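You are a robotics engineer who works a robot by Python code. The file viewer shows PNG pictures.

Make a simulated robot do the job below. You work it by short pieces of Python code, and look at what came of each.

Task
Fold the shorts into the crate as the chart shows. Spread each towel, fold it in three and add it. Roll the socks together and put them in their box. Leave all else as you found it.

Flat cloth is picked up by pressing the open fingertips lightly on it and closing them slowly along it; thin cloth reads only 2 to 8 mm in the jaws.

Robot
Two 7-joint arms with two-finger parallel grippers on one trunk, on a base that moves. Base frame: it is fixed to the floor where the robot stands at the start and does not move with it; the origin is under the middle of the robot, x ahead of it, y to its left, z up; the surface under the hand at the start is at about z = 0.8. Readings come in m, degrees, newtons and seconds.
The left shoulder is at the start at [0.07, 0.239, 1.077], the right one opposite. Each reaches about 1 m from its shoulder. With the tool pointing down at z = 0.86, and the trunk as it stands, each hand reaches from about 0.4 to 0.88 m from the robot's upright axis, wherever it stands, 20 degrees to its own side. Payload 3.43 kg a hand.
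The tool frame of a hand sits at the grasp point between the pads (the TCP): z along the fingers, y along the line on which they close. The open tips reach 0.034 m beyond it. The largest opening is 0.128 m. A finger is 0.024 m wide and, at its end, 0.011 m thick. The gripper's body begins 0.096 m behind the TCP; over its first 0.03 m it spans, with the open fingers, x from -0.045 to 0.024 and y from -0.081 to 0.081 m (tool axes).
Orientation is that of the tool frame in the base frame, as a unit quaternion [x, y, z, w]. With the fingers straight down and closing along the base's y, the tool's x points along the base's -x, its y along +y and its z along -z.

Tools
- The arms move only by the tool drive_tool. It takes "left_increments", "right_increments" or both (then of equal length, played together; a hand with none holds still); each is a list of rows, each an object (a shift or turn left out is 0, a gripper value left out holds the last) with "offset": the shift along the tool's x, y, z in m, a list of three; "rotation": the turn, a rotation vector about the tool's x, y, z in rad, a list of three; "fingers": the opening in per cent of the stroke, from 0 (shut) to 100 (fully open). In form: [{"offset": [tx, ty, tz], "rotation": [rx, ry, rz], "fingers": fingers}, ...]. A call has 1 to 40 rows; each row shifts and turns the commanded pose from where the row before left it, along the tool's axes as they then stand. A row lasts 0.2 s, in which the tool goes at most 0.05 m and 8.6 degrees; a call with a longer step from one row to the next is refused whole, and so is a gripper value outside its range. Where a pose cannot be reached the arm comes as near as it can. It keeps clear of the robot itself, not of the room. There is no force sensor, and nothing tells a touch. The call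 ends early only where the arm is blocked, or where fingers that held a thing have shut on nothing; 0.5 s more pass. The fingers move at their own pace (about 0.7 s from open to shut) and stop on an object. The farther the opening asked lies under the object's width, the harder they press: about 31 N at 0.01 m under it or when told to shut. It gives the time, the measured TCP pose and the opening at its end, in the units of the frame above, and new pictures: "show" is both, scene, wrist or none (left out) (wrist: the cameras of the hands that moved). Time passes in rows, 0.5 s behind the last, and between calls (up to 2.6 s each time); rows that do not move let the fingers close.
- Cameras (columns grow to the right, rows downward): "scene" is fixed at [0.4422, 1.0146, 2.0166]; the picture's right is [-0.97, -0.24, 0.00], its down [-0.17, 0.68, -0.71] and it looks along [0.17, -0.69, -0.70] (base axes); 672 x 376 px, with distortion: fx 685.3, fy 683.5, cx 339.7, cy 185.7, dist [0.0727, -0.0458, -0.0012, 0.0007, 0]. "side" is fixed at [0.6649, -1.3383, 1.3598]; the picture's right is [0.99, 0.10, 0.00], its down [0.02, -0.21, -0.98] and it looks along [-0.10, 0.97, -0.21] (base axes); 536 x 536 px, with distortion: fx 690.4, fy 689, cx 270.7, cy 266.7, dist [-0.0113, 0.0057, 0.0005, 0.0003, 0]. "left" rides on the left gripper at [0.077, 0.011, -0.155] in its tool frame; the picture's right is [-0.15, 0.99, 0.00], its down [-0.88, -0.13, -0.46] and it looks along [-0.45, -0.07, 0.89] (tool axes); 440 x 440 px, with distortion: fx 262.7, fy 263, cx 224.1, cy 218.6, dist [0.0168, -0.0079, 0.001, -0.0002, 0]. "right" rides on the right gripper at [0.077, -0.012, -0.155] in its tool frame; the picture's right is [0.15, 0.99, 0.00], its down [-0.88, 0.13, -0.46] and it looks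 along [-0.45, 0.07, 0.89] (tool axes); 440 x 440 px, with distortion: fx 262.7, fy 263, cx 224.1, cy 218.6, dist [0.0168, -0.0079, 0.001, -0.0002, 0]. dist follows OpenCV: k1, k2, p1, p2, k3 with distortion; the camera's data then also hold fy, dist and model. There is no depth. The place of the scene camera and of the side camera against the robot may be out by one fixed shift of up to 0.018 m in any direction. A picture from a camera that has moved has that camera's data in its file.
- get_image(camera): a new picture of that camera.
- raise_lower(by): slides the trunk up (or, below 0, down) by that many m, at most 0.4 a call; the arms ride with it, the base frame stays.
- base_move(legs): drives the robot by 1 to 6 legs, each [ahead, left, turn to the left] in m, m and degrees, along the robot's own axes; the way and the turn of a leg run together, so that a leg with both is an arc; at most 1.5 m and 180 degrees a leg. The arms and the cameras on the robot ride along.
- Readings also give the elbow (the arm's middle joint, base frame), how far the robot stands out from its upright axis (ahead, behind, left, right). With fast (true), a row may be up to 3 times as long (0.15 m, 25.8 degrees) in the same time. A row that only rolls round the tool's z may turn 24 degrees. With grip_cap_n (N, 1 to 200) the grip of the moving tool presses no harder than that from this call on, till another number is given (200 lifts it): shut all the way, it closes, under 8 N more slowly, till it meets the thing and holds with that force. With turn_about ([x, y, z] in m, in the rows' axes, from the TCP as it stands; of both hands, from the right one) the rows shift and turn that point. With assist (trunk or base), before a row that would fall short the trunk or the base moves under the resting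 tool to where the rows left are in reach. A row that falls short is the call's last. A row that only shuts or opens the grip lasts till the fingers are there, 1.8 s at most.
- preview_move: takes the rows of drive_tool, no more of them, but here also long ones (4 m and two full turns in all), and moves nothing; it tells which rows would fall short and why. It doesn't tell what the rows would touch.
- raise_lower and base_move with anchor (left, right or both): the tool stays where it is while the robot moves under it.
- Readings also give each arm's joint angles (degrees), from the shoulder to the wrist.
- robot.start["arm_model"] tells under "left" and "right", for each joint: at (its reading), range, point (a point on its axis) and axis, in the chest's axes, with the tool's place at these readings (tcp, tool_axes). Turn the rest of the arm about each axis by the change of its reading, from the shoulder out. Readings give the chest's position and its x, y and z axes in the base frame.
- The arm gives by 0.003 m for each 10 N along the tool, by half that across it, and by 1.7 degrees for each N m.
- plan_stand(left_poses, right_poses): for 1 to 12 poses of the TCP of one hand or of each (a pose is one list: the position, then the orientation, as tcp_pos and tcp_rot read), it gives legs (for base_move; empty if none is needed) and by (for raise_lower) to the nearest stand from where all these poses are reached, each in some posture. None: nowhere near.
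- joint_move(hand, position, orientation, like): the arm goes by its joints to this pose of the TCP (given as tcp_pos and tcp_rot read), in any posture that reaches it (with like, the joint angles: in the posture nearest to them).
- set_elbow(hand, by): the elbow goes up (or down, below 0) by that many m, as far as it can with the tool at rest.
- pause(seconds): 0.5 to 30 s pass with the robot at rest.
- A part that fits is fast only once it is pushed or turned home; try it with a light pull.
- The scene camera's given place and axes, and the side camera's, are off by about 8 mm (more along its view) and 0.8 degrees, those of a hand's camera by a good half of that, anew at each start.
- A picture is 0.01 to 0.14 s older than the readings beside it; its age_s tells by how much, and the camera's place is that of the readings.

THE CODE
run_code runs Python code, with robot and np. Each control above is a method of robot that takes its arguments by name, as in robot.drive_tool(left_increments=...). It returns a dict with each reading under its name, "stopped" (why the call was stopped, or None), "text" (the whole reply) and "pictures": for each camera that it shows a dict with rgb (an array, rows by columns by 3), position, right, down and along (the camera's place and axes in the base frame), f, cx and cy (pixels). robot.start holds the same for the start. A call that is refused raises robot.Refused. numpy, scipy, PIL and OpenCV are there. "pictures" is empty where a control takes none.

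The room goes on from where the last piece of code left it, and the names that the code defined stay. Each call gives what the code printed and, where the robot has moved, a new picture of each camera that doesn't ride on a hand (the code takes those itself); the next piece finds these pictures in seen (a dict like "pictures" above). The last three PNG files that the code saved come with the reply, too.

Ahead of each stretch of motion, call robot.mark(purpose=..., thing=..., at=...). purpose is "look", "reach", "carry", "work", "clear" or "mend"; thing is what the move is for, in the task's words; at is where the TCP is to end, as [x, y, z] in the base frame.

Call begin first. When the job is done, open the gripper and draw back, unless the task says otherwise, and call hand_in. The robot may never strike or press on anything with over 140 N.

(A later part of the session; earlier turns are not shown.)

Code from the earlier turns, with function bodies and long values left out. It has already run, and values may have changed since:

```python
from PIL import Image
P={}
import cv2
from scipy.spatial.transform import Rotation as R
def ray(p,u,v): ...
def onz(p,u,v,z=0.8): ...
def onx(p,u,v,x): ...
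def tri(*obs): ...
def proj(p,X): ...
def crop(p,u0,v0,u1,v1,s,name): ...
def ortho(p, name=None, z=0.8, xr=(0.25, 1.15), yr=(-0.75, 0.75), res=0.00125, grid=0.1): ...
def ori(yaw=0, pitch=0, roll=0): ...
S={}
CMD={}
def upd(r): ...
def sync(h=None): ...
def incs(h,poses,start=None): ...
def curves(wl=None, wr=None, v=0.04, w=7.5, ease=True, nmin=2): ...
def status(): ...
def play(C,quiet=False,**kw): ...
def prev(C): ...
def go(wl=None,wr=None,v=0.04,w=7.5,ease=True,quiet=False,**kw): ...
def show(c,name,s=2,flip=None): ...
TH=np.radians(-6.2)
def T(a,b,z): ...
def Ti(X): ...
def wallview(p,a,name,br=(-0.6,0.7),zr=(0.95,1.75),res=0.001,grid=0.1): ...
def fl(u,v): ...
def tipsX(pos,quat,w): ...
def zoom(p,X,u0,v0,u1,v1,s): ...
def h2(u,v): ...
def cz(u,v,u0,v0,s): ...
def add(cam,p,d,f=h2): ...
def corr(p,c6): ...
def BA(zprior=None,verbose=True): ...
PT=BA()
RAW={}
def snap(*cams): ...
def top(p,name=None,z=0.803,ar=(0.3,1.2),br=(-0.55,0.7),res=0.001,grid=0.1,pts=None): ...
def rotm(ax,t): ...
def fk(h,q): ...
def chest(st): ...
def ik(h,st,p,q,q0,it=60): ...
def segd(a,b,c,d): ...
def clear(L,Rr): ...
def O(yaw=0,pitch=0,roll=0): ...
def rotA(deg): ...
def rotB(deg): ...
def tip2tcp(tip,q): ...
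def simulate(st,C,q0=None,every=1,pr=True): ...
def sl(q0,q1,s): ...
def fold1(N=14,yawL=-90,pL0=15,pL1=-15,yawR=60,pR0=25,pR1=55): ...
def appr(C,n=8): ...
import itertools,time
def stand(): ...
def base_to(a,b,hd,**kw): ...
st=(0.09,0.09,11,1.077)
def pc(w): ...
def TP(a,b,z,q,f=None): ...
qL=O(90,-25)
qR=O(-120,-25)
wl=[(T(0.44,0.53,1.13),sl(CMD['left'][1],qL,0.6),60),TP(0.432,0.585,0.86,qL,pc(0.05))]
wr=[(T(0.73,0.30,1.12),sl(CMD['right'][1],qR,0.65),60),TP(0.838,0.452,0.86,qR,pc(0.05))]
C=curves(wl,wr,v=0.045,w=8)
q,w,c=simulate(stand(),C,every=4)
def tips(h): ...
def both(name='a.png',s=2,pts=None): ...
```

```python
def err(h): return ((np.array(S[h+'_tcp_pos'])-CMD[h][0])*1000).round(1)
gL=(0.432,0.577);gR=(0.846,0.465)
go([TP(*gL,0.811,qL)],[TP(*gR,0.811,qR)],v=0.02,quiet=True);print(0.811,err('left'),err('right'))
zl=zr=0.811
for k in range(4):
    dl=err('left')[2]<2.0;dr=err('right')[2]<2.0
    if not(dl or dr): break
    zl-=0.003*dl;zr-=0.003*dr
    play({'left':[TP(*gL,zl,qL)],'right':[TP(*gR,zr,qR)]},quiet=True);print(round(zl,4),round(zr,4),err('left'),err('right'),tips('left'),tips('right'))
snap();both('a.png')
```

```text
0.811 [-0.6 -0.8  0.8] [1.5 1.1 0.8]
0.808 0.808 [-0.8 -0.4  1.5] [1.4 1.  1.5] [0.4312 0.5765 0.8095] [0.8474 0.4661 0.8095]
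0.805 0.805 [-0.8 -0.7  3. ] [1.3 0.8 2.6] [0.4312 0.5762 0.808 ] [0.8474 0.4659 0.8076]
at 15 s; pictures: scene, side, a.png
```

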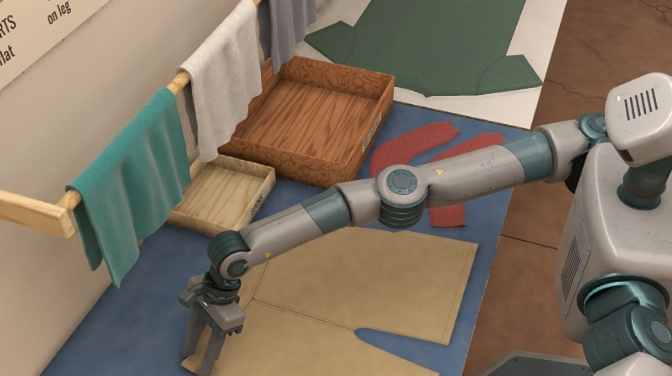

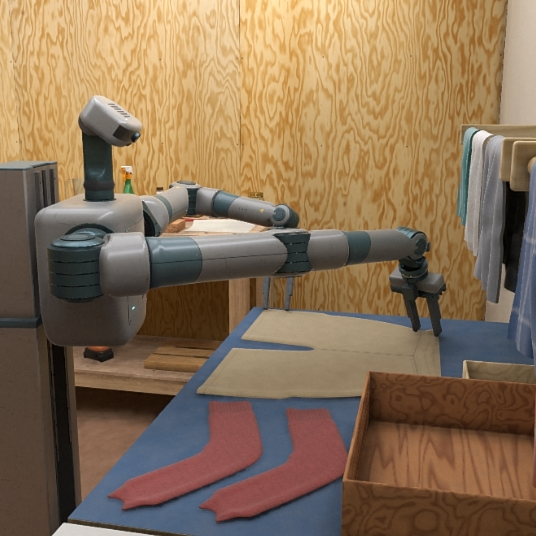

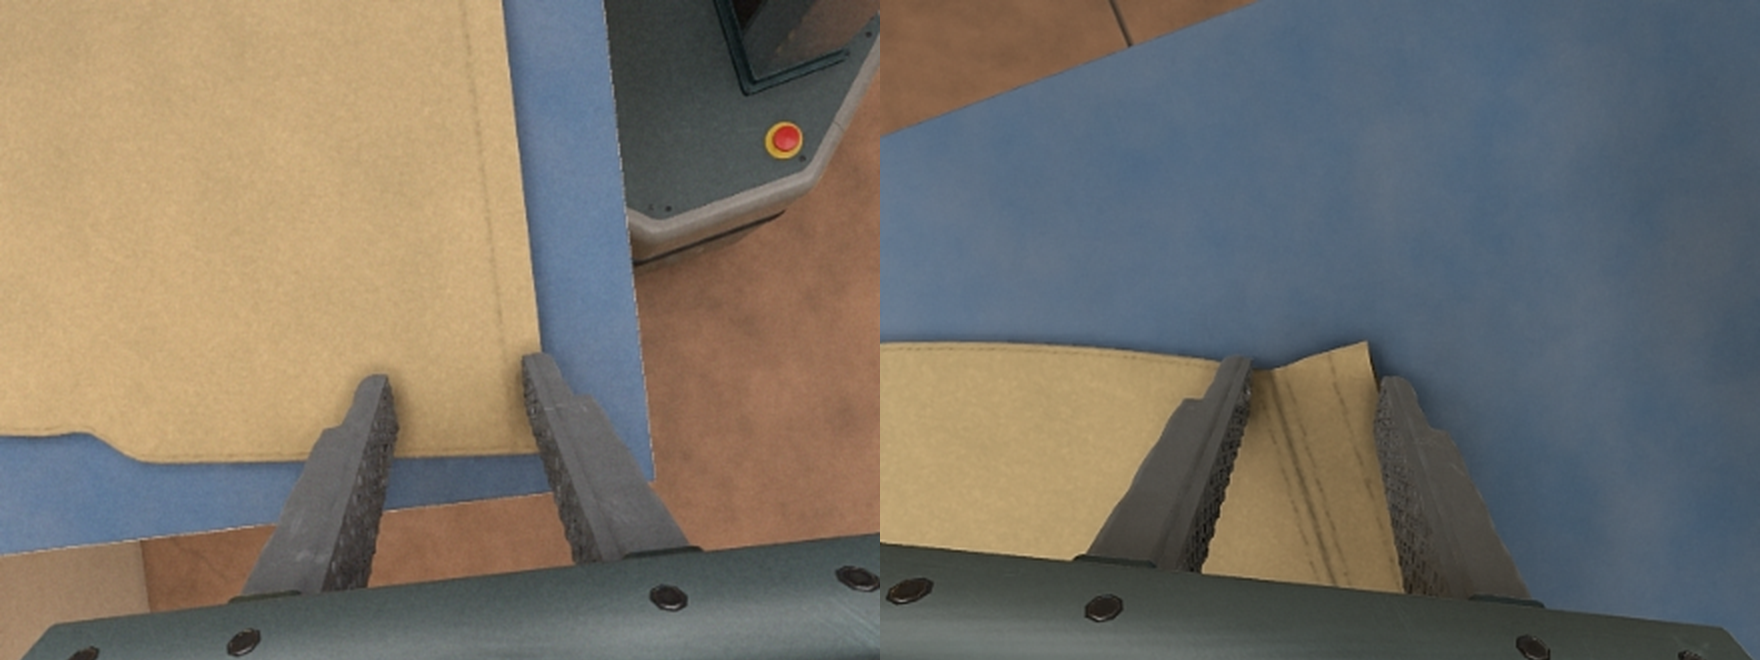

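```python
zl-=0.0015;zr-=0.0015
play({'left':[TP(*gL,zl,qL)],'right':[TP(*gR,zr,qR)]},quiet=True);print(round(zl,4),round(zr,4),err('left'),err('right'),tips('left'),tips('right'))
def close(hands,steps=6,**kw):
    C={}
    for h in hands:
        p,q,f=CMD[h];C[h]=[(p,q,x) for x in list(np.linspace(f,10,steps)[1:])+[0,0]]
    return play(C,**kw)
if min(err('left')[2],err('right')[2])>3.2:
    close(['left','right'])
snap();both('a.png')
```

```text
0.8035 0.8035 [-0.8 -0.5  4.3] [1.2 0.7 3.9] [0.4312 0.5764 0.8078] [0.8473 0.4658 0.8074]
left [0.4932, 0.5406, 0.8388] err mm [-0.1 -0.7  4.5] deg 0.3 w 0.0039 J [121.2, 84.2, -126.8, 114.9, -65.7, 76.0, -75.5] elb [0.183, 0.749, 1.093]
right [0.8823, 0.3596, 0.8384] err mm [-0.5  0.3  4.1] deg 0.5 w 0.0031 J [90.1, -21.3, -100.8, 19.2, -75.1, 61.2, -10.6] elb [0.559, 0.06, 1.068]
clock 24.0 base [0.0977, 0.0778, 4.7] chest [0.1014, 0.0793, 1.0736]
at 24 s; pictures: scene, side, a.png
```

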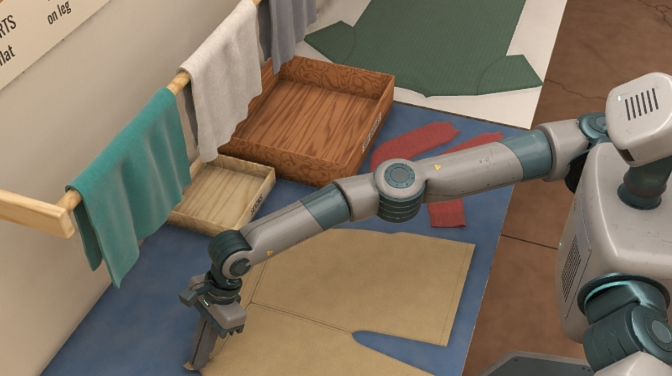

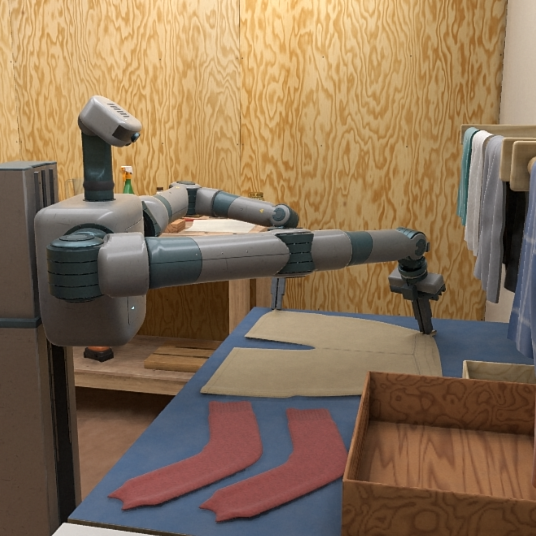

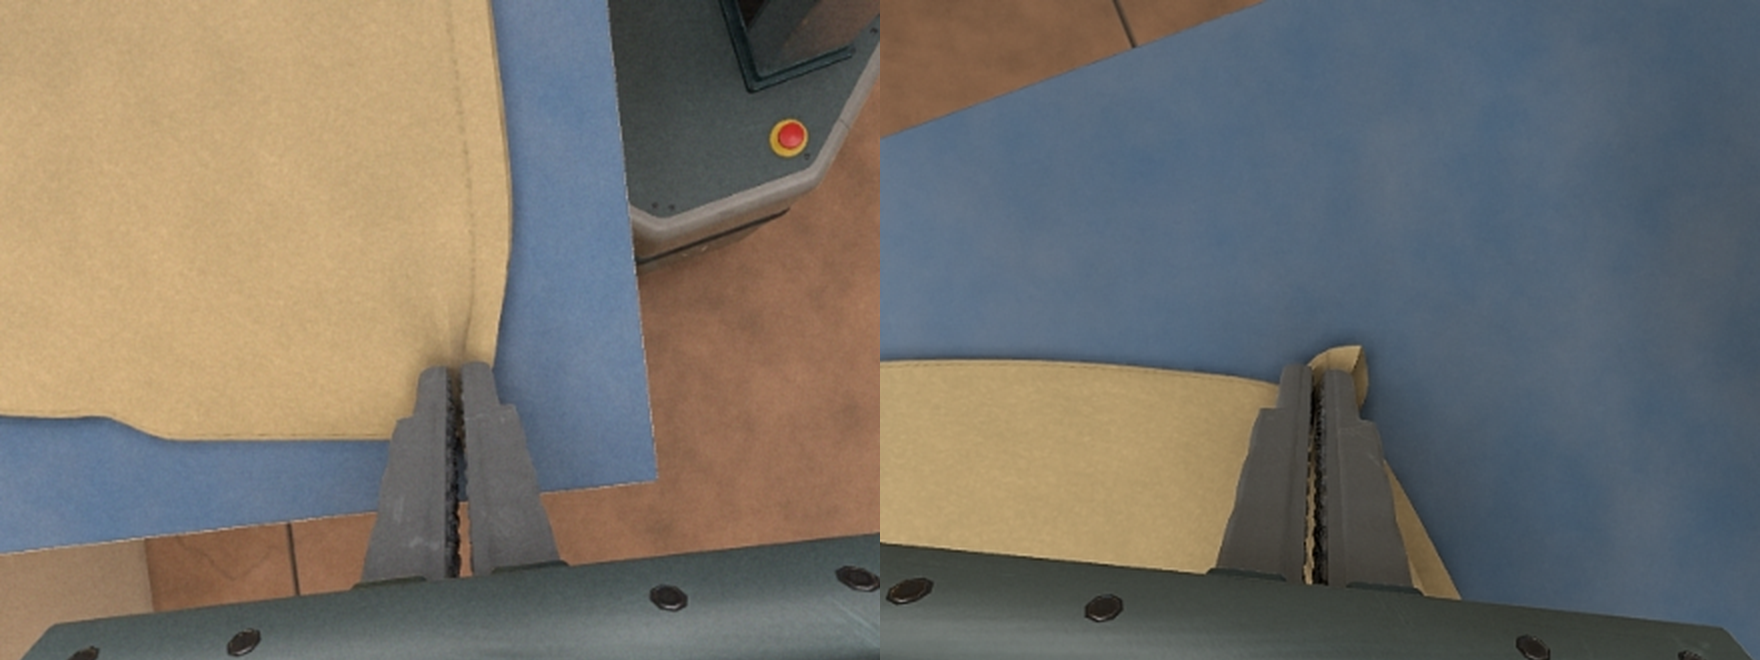

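```python
top(P['scene'],'b.png',ar=(0.3,1.0),br=(-0.2,0.7))
def arc1(th,BC=0.287,RL=0.290,RR=0.176):
    s=th/180;t=np.radians(th)
    ql=O(90,-25+30*s);qr=O(-120+0*s,-25-25*s)
    return (TP(0.432-0.005*s,BC+RL*np.cos(t),0.808+0.255*np.sin(t)**0.9+0.015*s,ql,0),TP(0.846-0.002*s,BC+RR*np.cos(t),0.808+0.150*np.sin(t)**0.9+0.015*s,qr,0))
W=[arc1(t) for t in (8,20,40,60,80,95)]
C=curves([w[0] for w in W],[w[1] for w in W],v=0.03);prev(C)
robot.mark(purpose='work',thing='the shorts, leg on leg',at=list(arc1(179.9)[0][0]))
play(C)
snap();both('a.png')
```

```text
17 rows: every row is in reach
left [0.4551, 0.2187, 1.105] err mm [-0.6 -0.5  1.4] deg 0.3 w 0.0039 J [142.0, 38.2, -102.7, 126.8, -42.6, 75.5, -19.7] elb [0.354, 0.578, 1.351]
right [0.8547, 0.1612, 0.9933] err mm [-2.2 -0.7  1.2] deg 0.2 w 0.0031 J [106.5, 21.4, -100.2, 83.2, -83.2, 50.3, 14.1] elb [0.592, -0.25, 1.185]
clock 28.0 base [0.0977, 0.0778, 4.7] chest [0.1031, 0.0777, 1.0737]
at 29 s; pictures: scene, side, b.png, a.png
```

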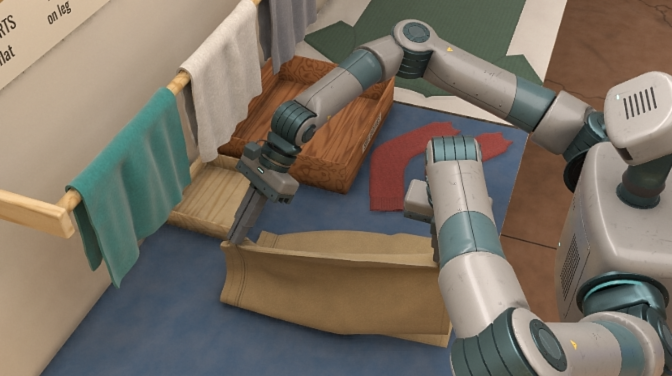

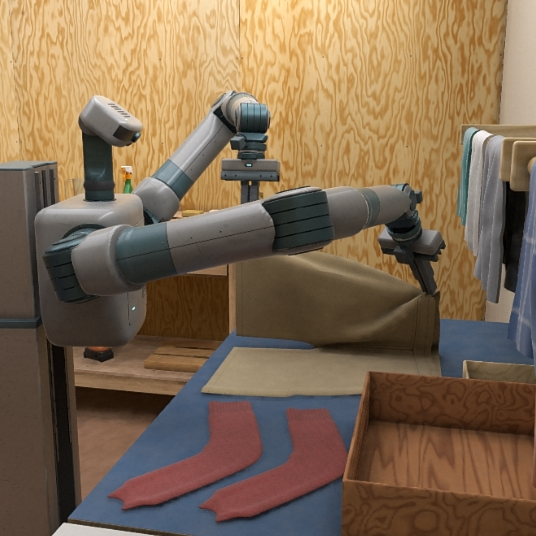

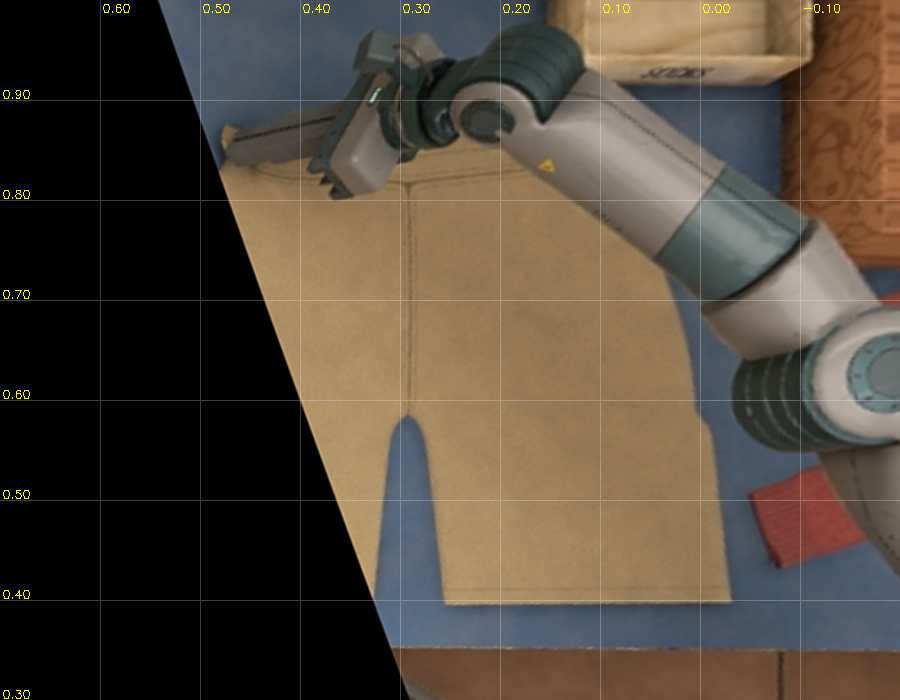

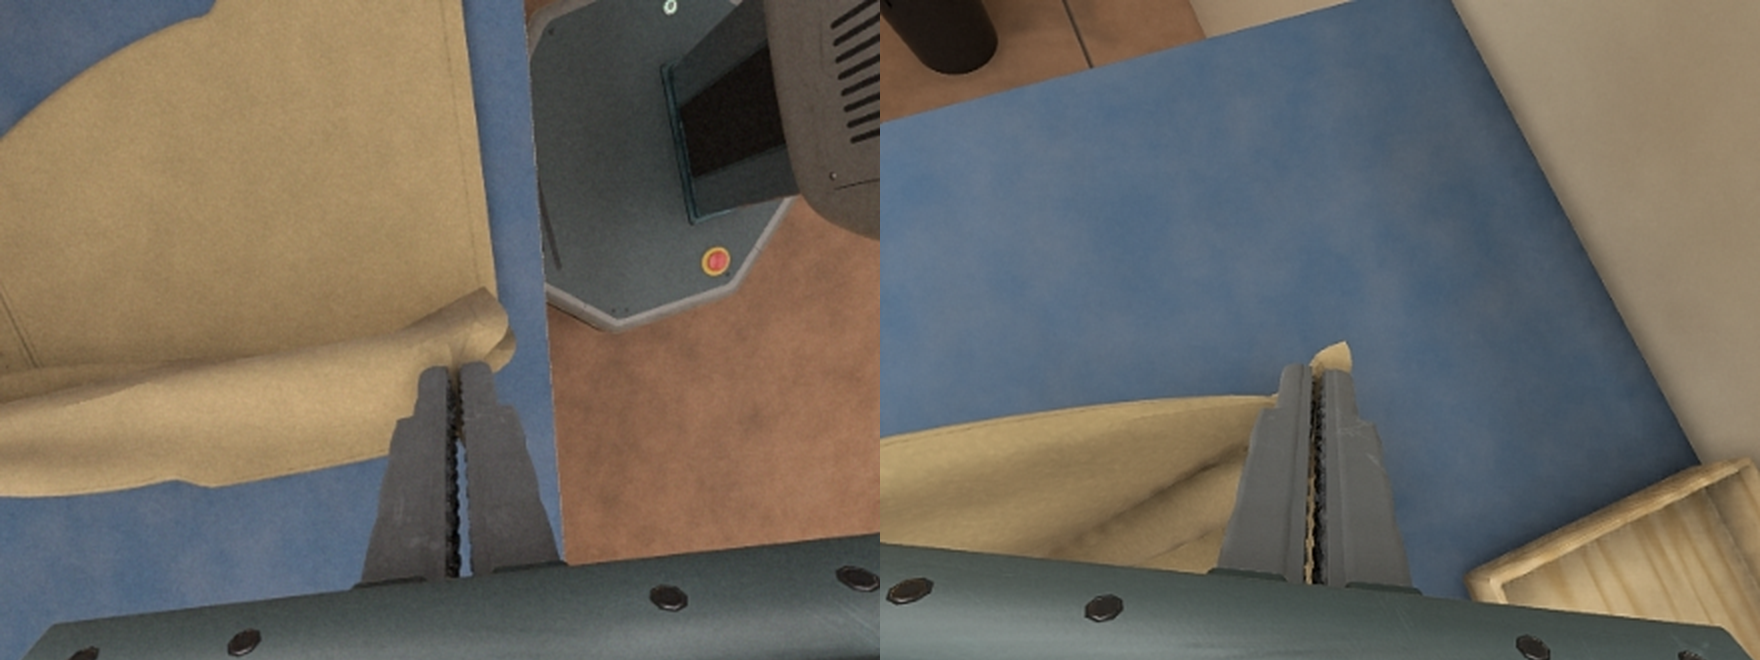

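```python
crop(P['scene'],200,200,470,360,5,'a.png');crop(P['side'],190,230,460,410,5,'b.png')
def arc2(th,pL,pR,yR=-120,BC=0.289,RL=0.290,RR=0.176):
    s=th/180;t=np.radians(th);u=(th-95)/85
    ql=O(90,-9+(pL+9)*u);qr=O(-120+(yR+120)*u,-38+(pR+38)*u)
    return (TP(0.432-0.005*s,BC+RL*np.cos(t),0.808+0.255*np.sin(t)**0.9+0.015*s,ql,0),TP(0.846-0.002*s,BC+RR*np.cos(t),0.808+0.150*np.sin(t)**0.9+0.015*s,qr,0))
for pL in (20,35,50):
    W=[arc2(t,pL,-55) for t in (95,110,125,140,155,168,179.9)];C={'left':[w[0] for w in W],'right':[w[1] for w in W]};res=[]
    for a,b,hd,z in itertools.product([0.05,0.1],[0.088,0,-0.08,-0.16],[0,11,22],[1.075]):
        st=(a,b,hd,z);q,w,c=simulate(st,C,pr=False);res.append((st,round(float(w),3),round(float(c),3)))
    print(pL,sorted(res,key=lambda r:(max(r[1],0.002),-r[2]))[:5])
```

```text
20 [((0.1, -0.16, 11, 1.075), 0.0, 0.158), ((0.1, -0.16, 22, 1.075), 0.0, 0.145), ((0.05, -0.16, 22, 1.075), 0.0, 0.144), ((0.1, -0.08, 0, 1.075), 0.0, 0.122), ((0.1, -0.08, 11, 1.075), 0.0, 0.114)]
35 [((0.1, -0.16, 11, 1.075), 0.0, 0.098), ((0.05, -0.16, 22, 1.075), 0.0, 0.084), ((0.1, -0.16, 22, 1.075), 0.0, 0.084), ((0.1, -0.08, 0, 1.075), 0.0, 0.062), ((0.1, -0.08, 11, 1.075), 0.0, 0.054)]
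50 [((0.1, -0.16, 11, 1.075), 0.0, 0.06), ((0.05, -0.16, 22, 1.075), 0.0, 0.048), ((0.1, -0.16, 22, 1.075), 0.0, 0.048), ((0.1, -0.08, 0, 1.075), 0.0, 0.027), ((0.1, -0.08, 11, 1.075), 0.0, 0.02)]
at 29 s; pictures: a.png, b.png
```

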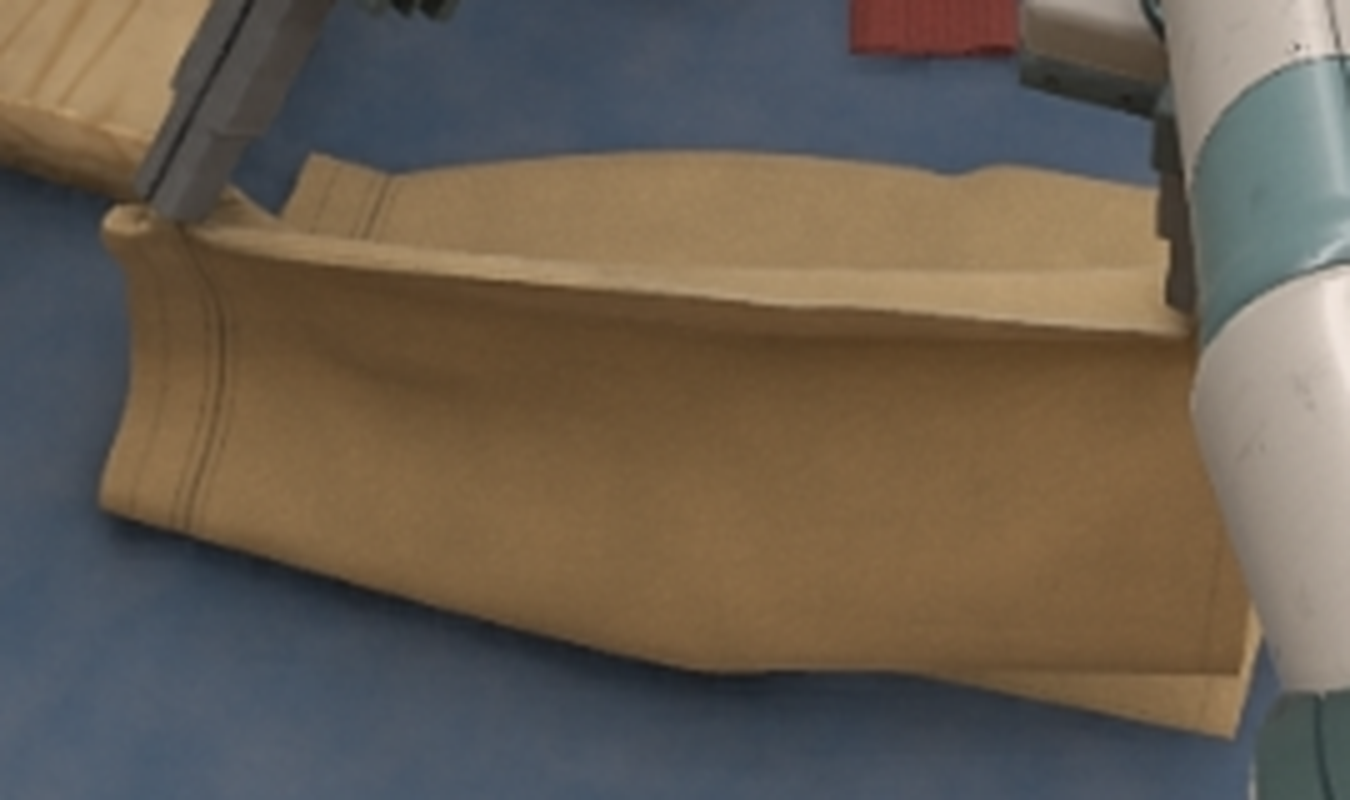

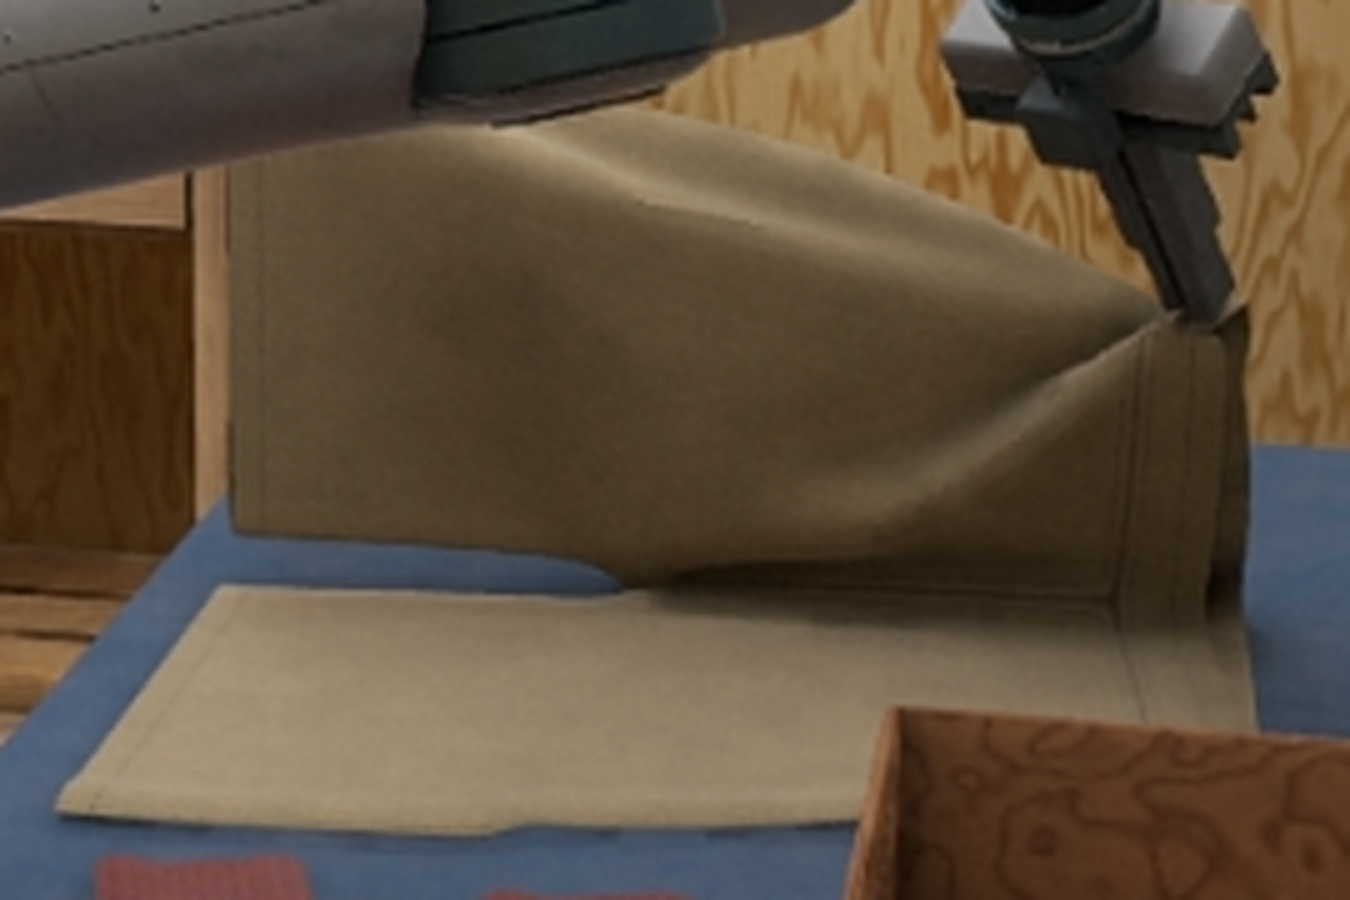

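```python
W=[arc2(t,16,-52,BC=0.291,RL=0.283,RR=0.172) for t in (110,125,140,155,168)]
C=curves([w[0] for w in W],[w[1] for w in W],v=0.03);r=prev(C)
if 'every row' in r['text']:
    play(C);snap();both('a.png');top(P['scene'],'b.png',ar=(0.3,1.0),br=(-0.2,0.5),res=0.0007);crop(P['side'],190,230,460,410,5,'c.png')
    print(tips('left'),tips('right'))
```

```text
13 rows: every row is in reach
left [0.4249, -0.0411, 0.9181] err mm [-0.7 -1.8  0.9] deg 0.3 w 0.0039 J [132.4, -17.5, -106.1, 110.5, -53.0, 65.7, 8.2] elb [0.462, 0.188, 1.337]
right [0.835, 0.007, 0.8814] err mm [-2.1 -2.8  1.1] deg 0.2 w 0.0028 J [95.8, 45.1, -104.5, 101.7, -98.5, 29.5, 13.2] elb [0.534, -0.41, 1.099]
clock 32.7 base [0.0977, 0.0778, 4.7] chest [0.1029, 0.0749, 1.0737]
[0.427  0.0125 0.8849] [0.8423 0.1198 0.8596]
at 33 s; pictures: scene, side, a.png, b.png, c.png
```

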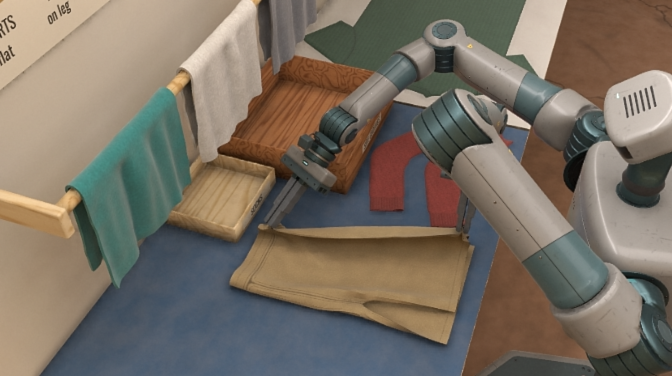

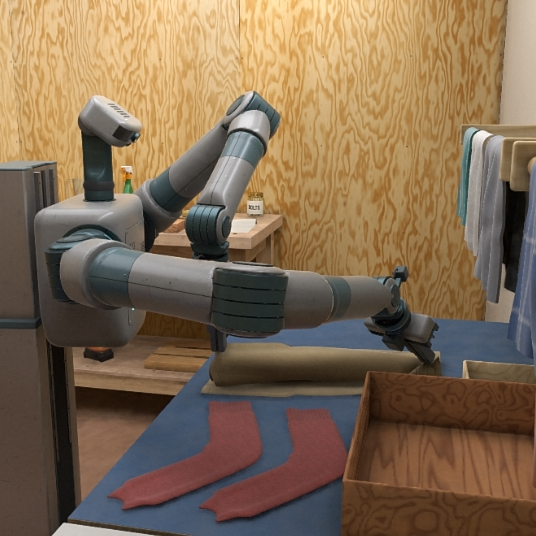

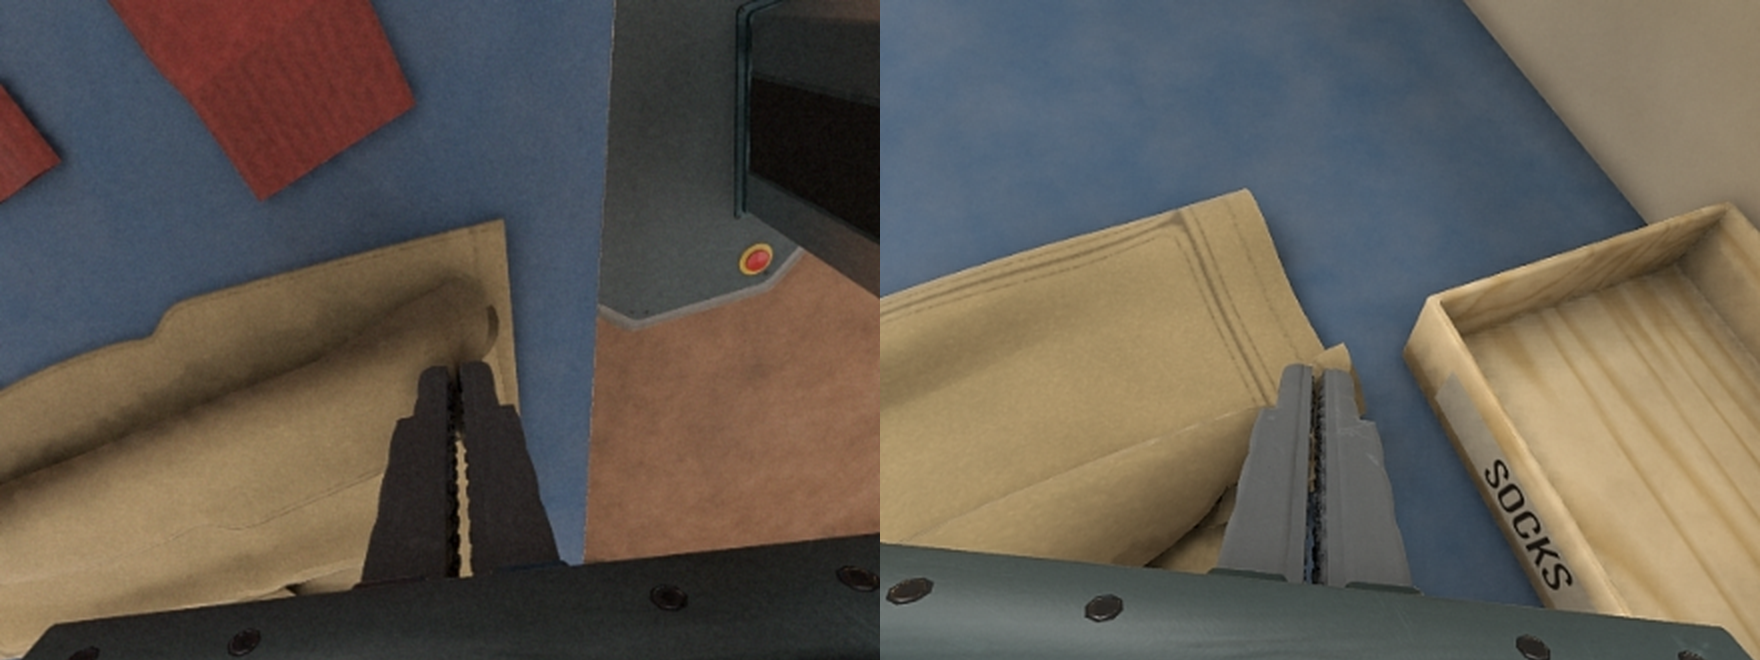

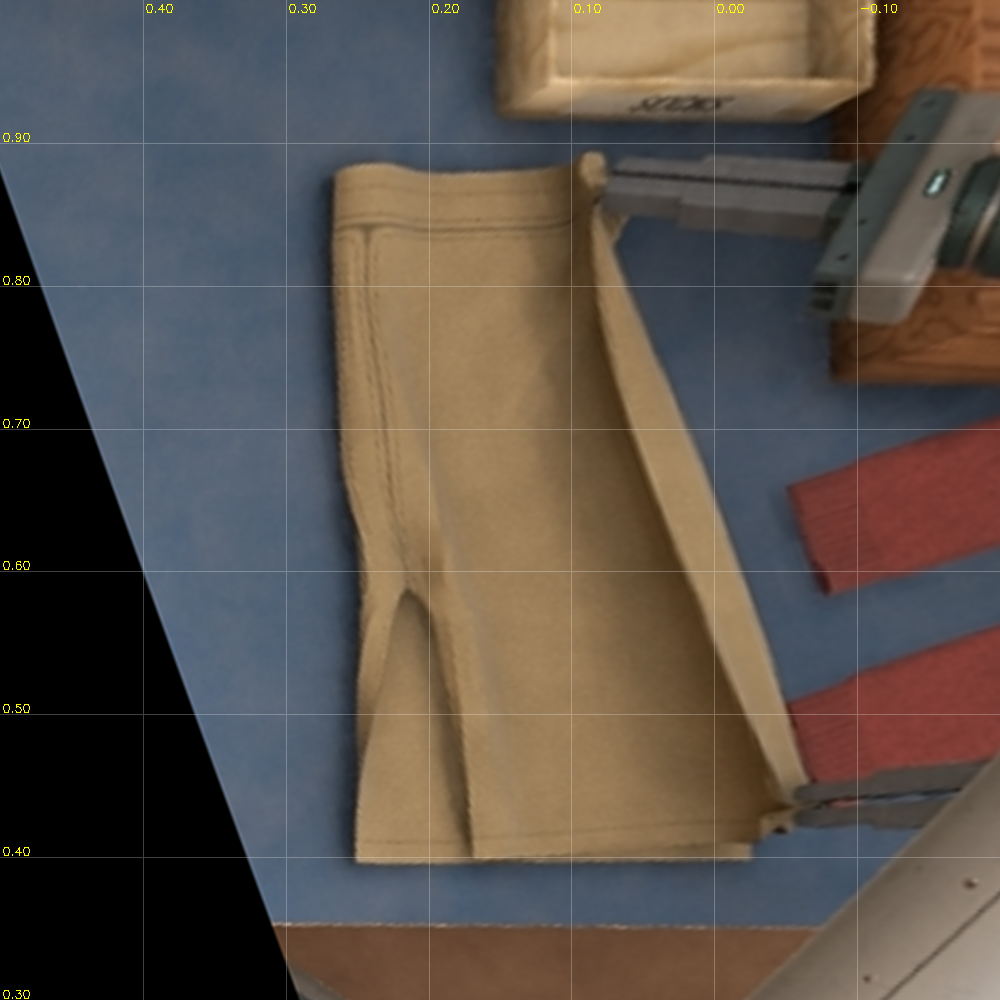

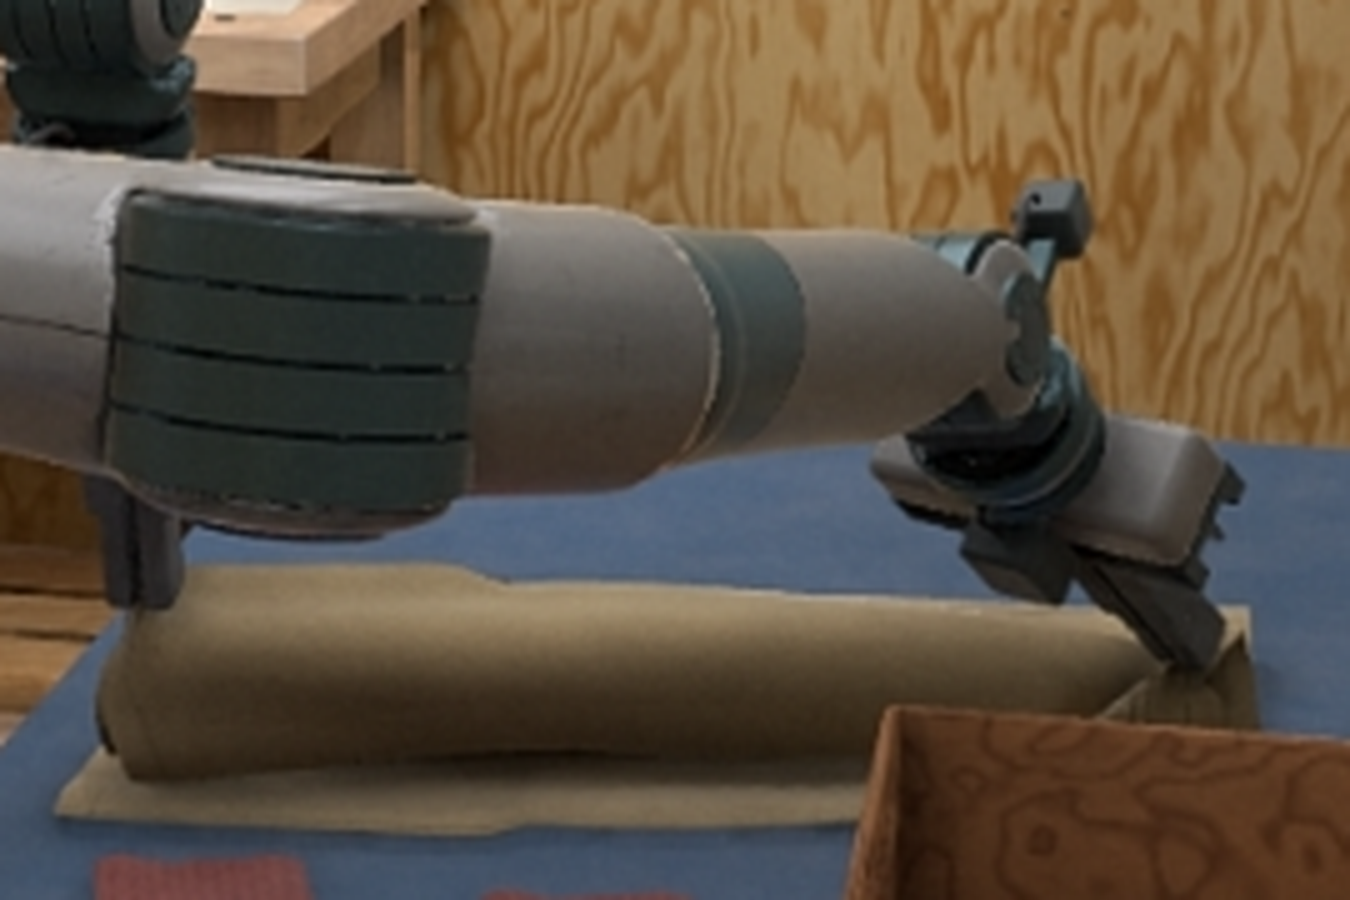

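```python
def T3(*obs):
    X,e=tri(*obs);return Ti(X),e
def OZ(c,u,v,z=0.803): return Ti(onz(P[c],u,v,z))
print('hanging inner hem at apex',T3((P['scene'],448.2,334),(P['side'],236.2,335.8)))
print('bottom hem corner',OZ('left',*h2(502,219)),'inner',OZ('scene',447,344))
print('top inner hem',OZ('scene',453,313,0.81))
print('waist fold',T3((P['scene'],231,281),(P['right'],*h2(1246-880,189))))
print('seam junction',T3((P['scene'],250,282),(P['right'],*h2(1178-880,220))))
```

```text
hanging inner hem at apex (array([0.3989, 0.2474, 0.833 ]), [0.0026, 0.0026])
bottom hem corner [ 0.3986 -0.0232  0.803 ] inner [0.3949 0.2504 0.803 ]
top inner hem [0.4005 0.1778 0.81  ]
waist fold (array([0.8715, 0.2679, 0.8217]), [0.0004, 0.0004])
seam junction (array([0.8302, 0.2573, 0.8228]), [0.0004, 0.0004])
at 33 s; pictures: none, as the robot has not moved
```

```python
robot.mark(purpose='mend',thing='the shorts, top leg drawn too far',at=list(T(0.429,0.272,1.09)))
wl=[TP(0.428,0.09,0.975,O(90,6)),TP(0.429,0.19,1.06,O(90,0)),TP(0.429,0.272,1.066,O(90,-5))]
wr=[TP(0.844,0.165,0.905,O(-120,-48)),TP(0.845,0.225,0.955,O(-120,-44)),TP(0.845,0.278,0.962,O(-120,-40))]
go(wl,wr,v=0.03);snap();both('a.png');crop(P['scene'],200,200,470,360,5,'b.png');crop(P['side'],190,230,460,410,5,'c.png')
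```

```text
left [0.4553, 0.2257, 1.1009] err mm [-0.9 -1.3  1. ] deg 0.4 w 0.0039 J [137.6, 37.4, -97.0, 127.0, -45.8, 81.5, -15.5] elb [0.375, 0.575, 1.337]
right [0.8553, 0.1657, 0.9892] err mm [-1.9 -1.8  1.2] deg 0.2 w 0.0028 J [105.9, 21.5, -100.3, 84.0, -84.8, 48.3, 15.3] elb [0.593, -0.251, 1.18]
clock 35.8 base [0.0977, 0.0777, 4.7] chest [0.1031, 0.0772, 1.0735]
at 37 s; pictures: scene, side, a.png, b.png, c.png
```

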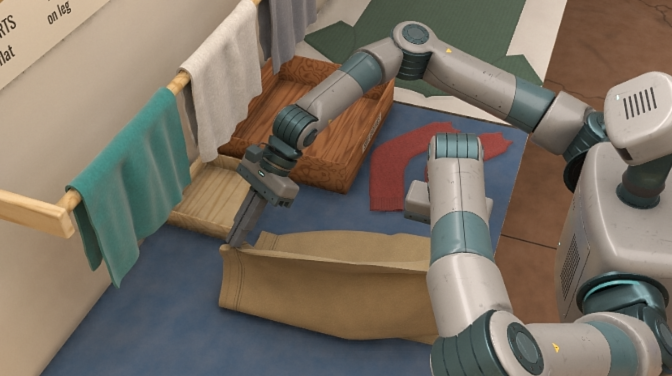

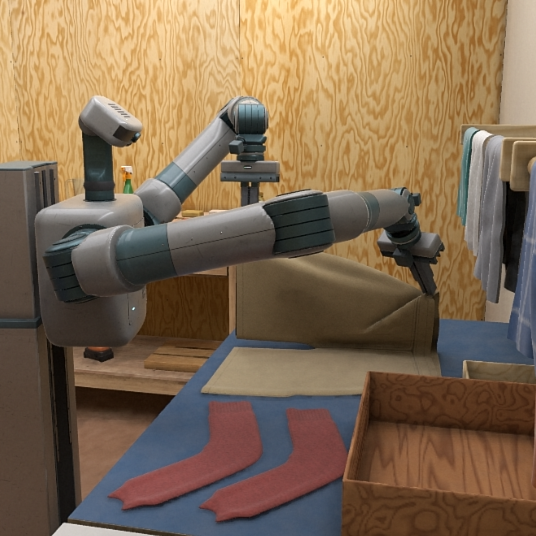

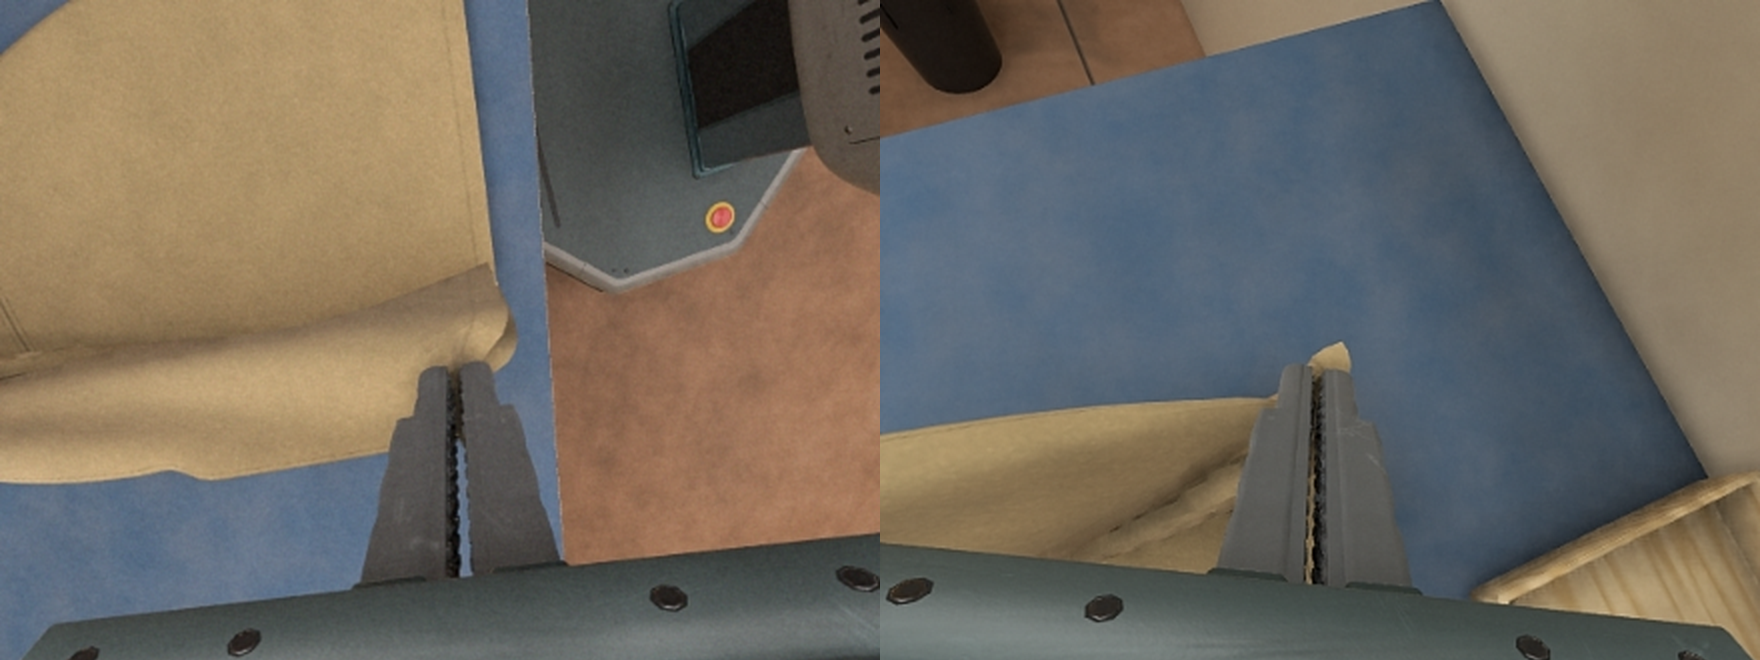

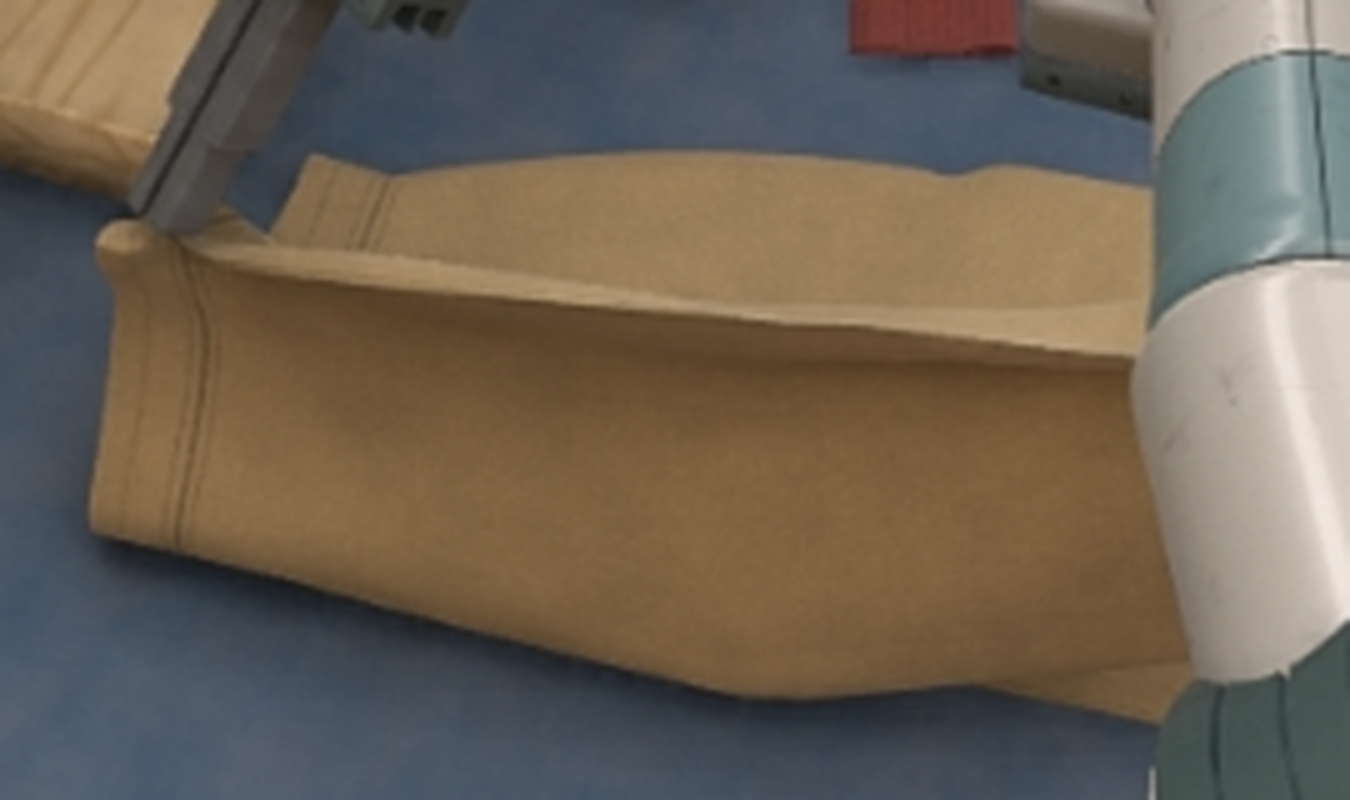

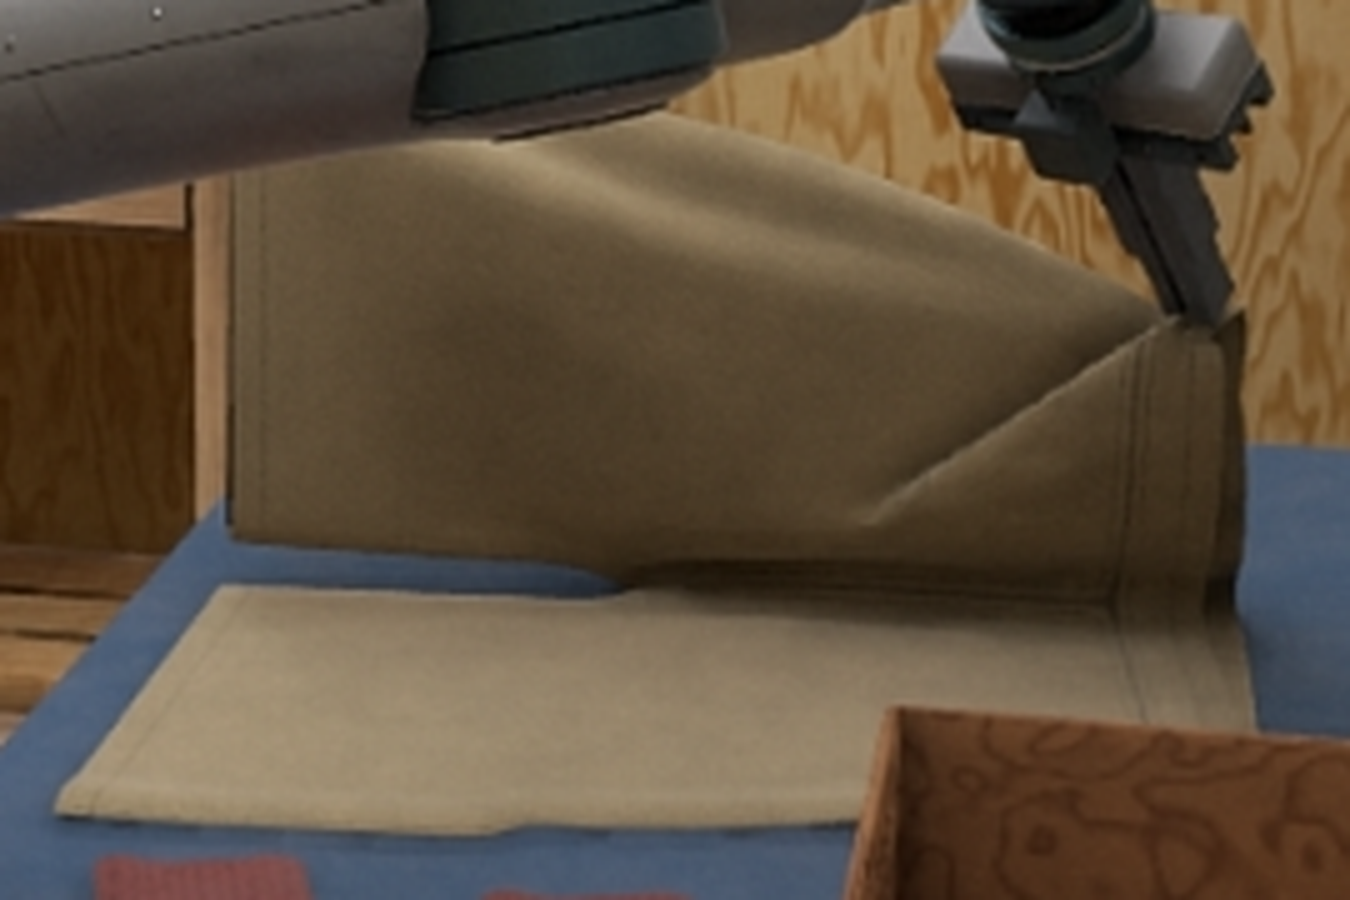

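```python
X,e=T3((P['left'],*h2(488,263)),(P['side'],*cz(233,539,190,230,5)));print(X,e)
db=float(np.clip(0.252-X[1],-0.01,0.03));print(db)
robot.mark(purpose='work',thing='the shorts, leg on leg',at=list(T(0.429,0.05,0.88)))
wl=[TP(0.429,0.270+db,1.035,O(90,-3)),TP(0.429,0.235,1.005,O(90,2)),TP(0.429,0.165,0.95,O(90,10)),TP(0.428,0.10,0.893,O(90,18))]
wr=[TP(0.845,0.280,0.948,O(-120,-41)),TP(0.845,0.258,0.934,O(-120,-43)),TP(0.846,0.220,0.905,O(-120,-48)),TP(0.847,0.184,0.874,O(-120,-52))]
go(wl,wr,v=0.025);snap();both('a.png');top(P['scene'],'b.png',ar=(0.3,1.0),br=(-0.2,0.5),res=0.0007);crop(P['side'],190,230,460,410,5,'c.png')
```

```text
[0.4022 0.2432 0.8304] [0.0005, 0.0005]
0.008800000000000002
left [0.4342, 0.0425, 0.9266] err mm [-1.  -0.2  1.3] deg 0.3 w 0.0039 J [130.8, -9.5, -106.8, 119.1, -56.3, 71.5, 9.9] elb [0.478, 0.246, 1.339]
right [0.8463, 0.0706, 0.8958] err mm [0.2 0.8 0.9] deg 0.3 w 0.0028 J [96.1, 38.0, -103.8, 99.0, -105.1, 28.9, 23.0] elb [0.562, -0.365, 1.104]
clock 40.5 base [0.0977, 0.0778, 4.7] chest [0.1031, 0.0756, 1.0736]
at 40 s; pictures: scene, side, a.png, b.png, c.png
```

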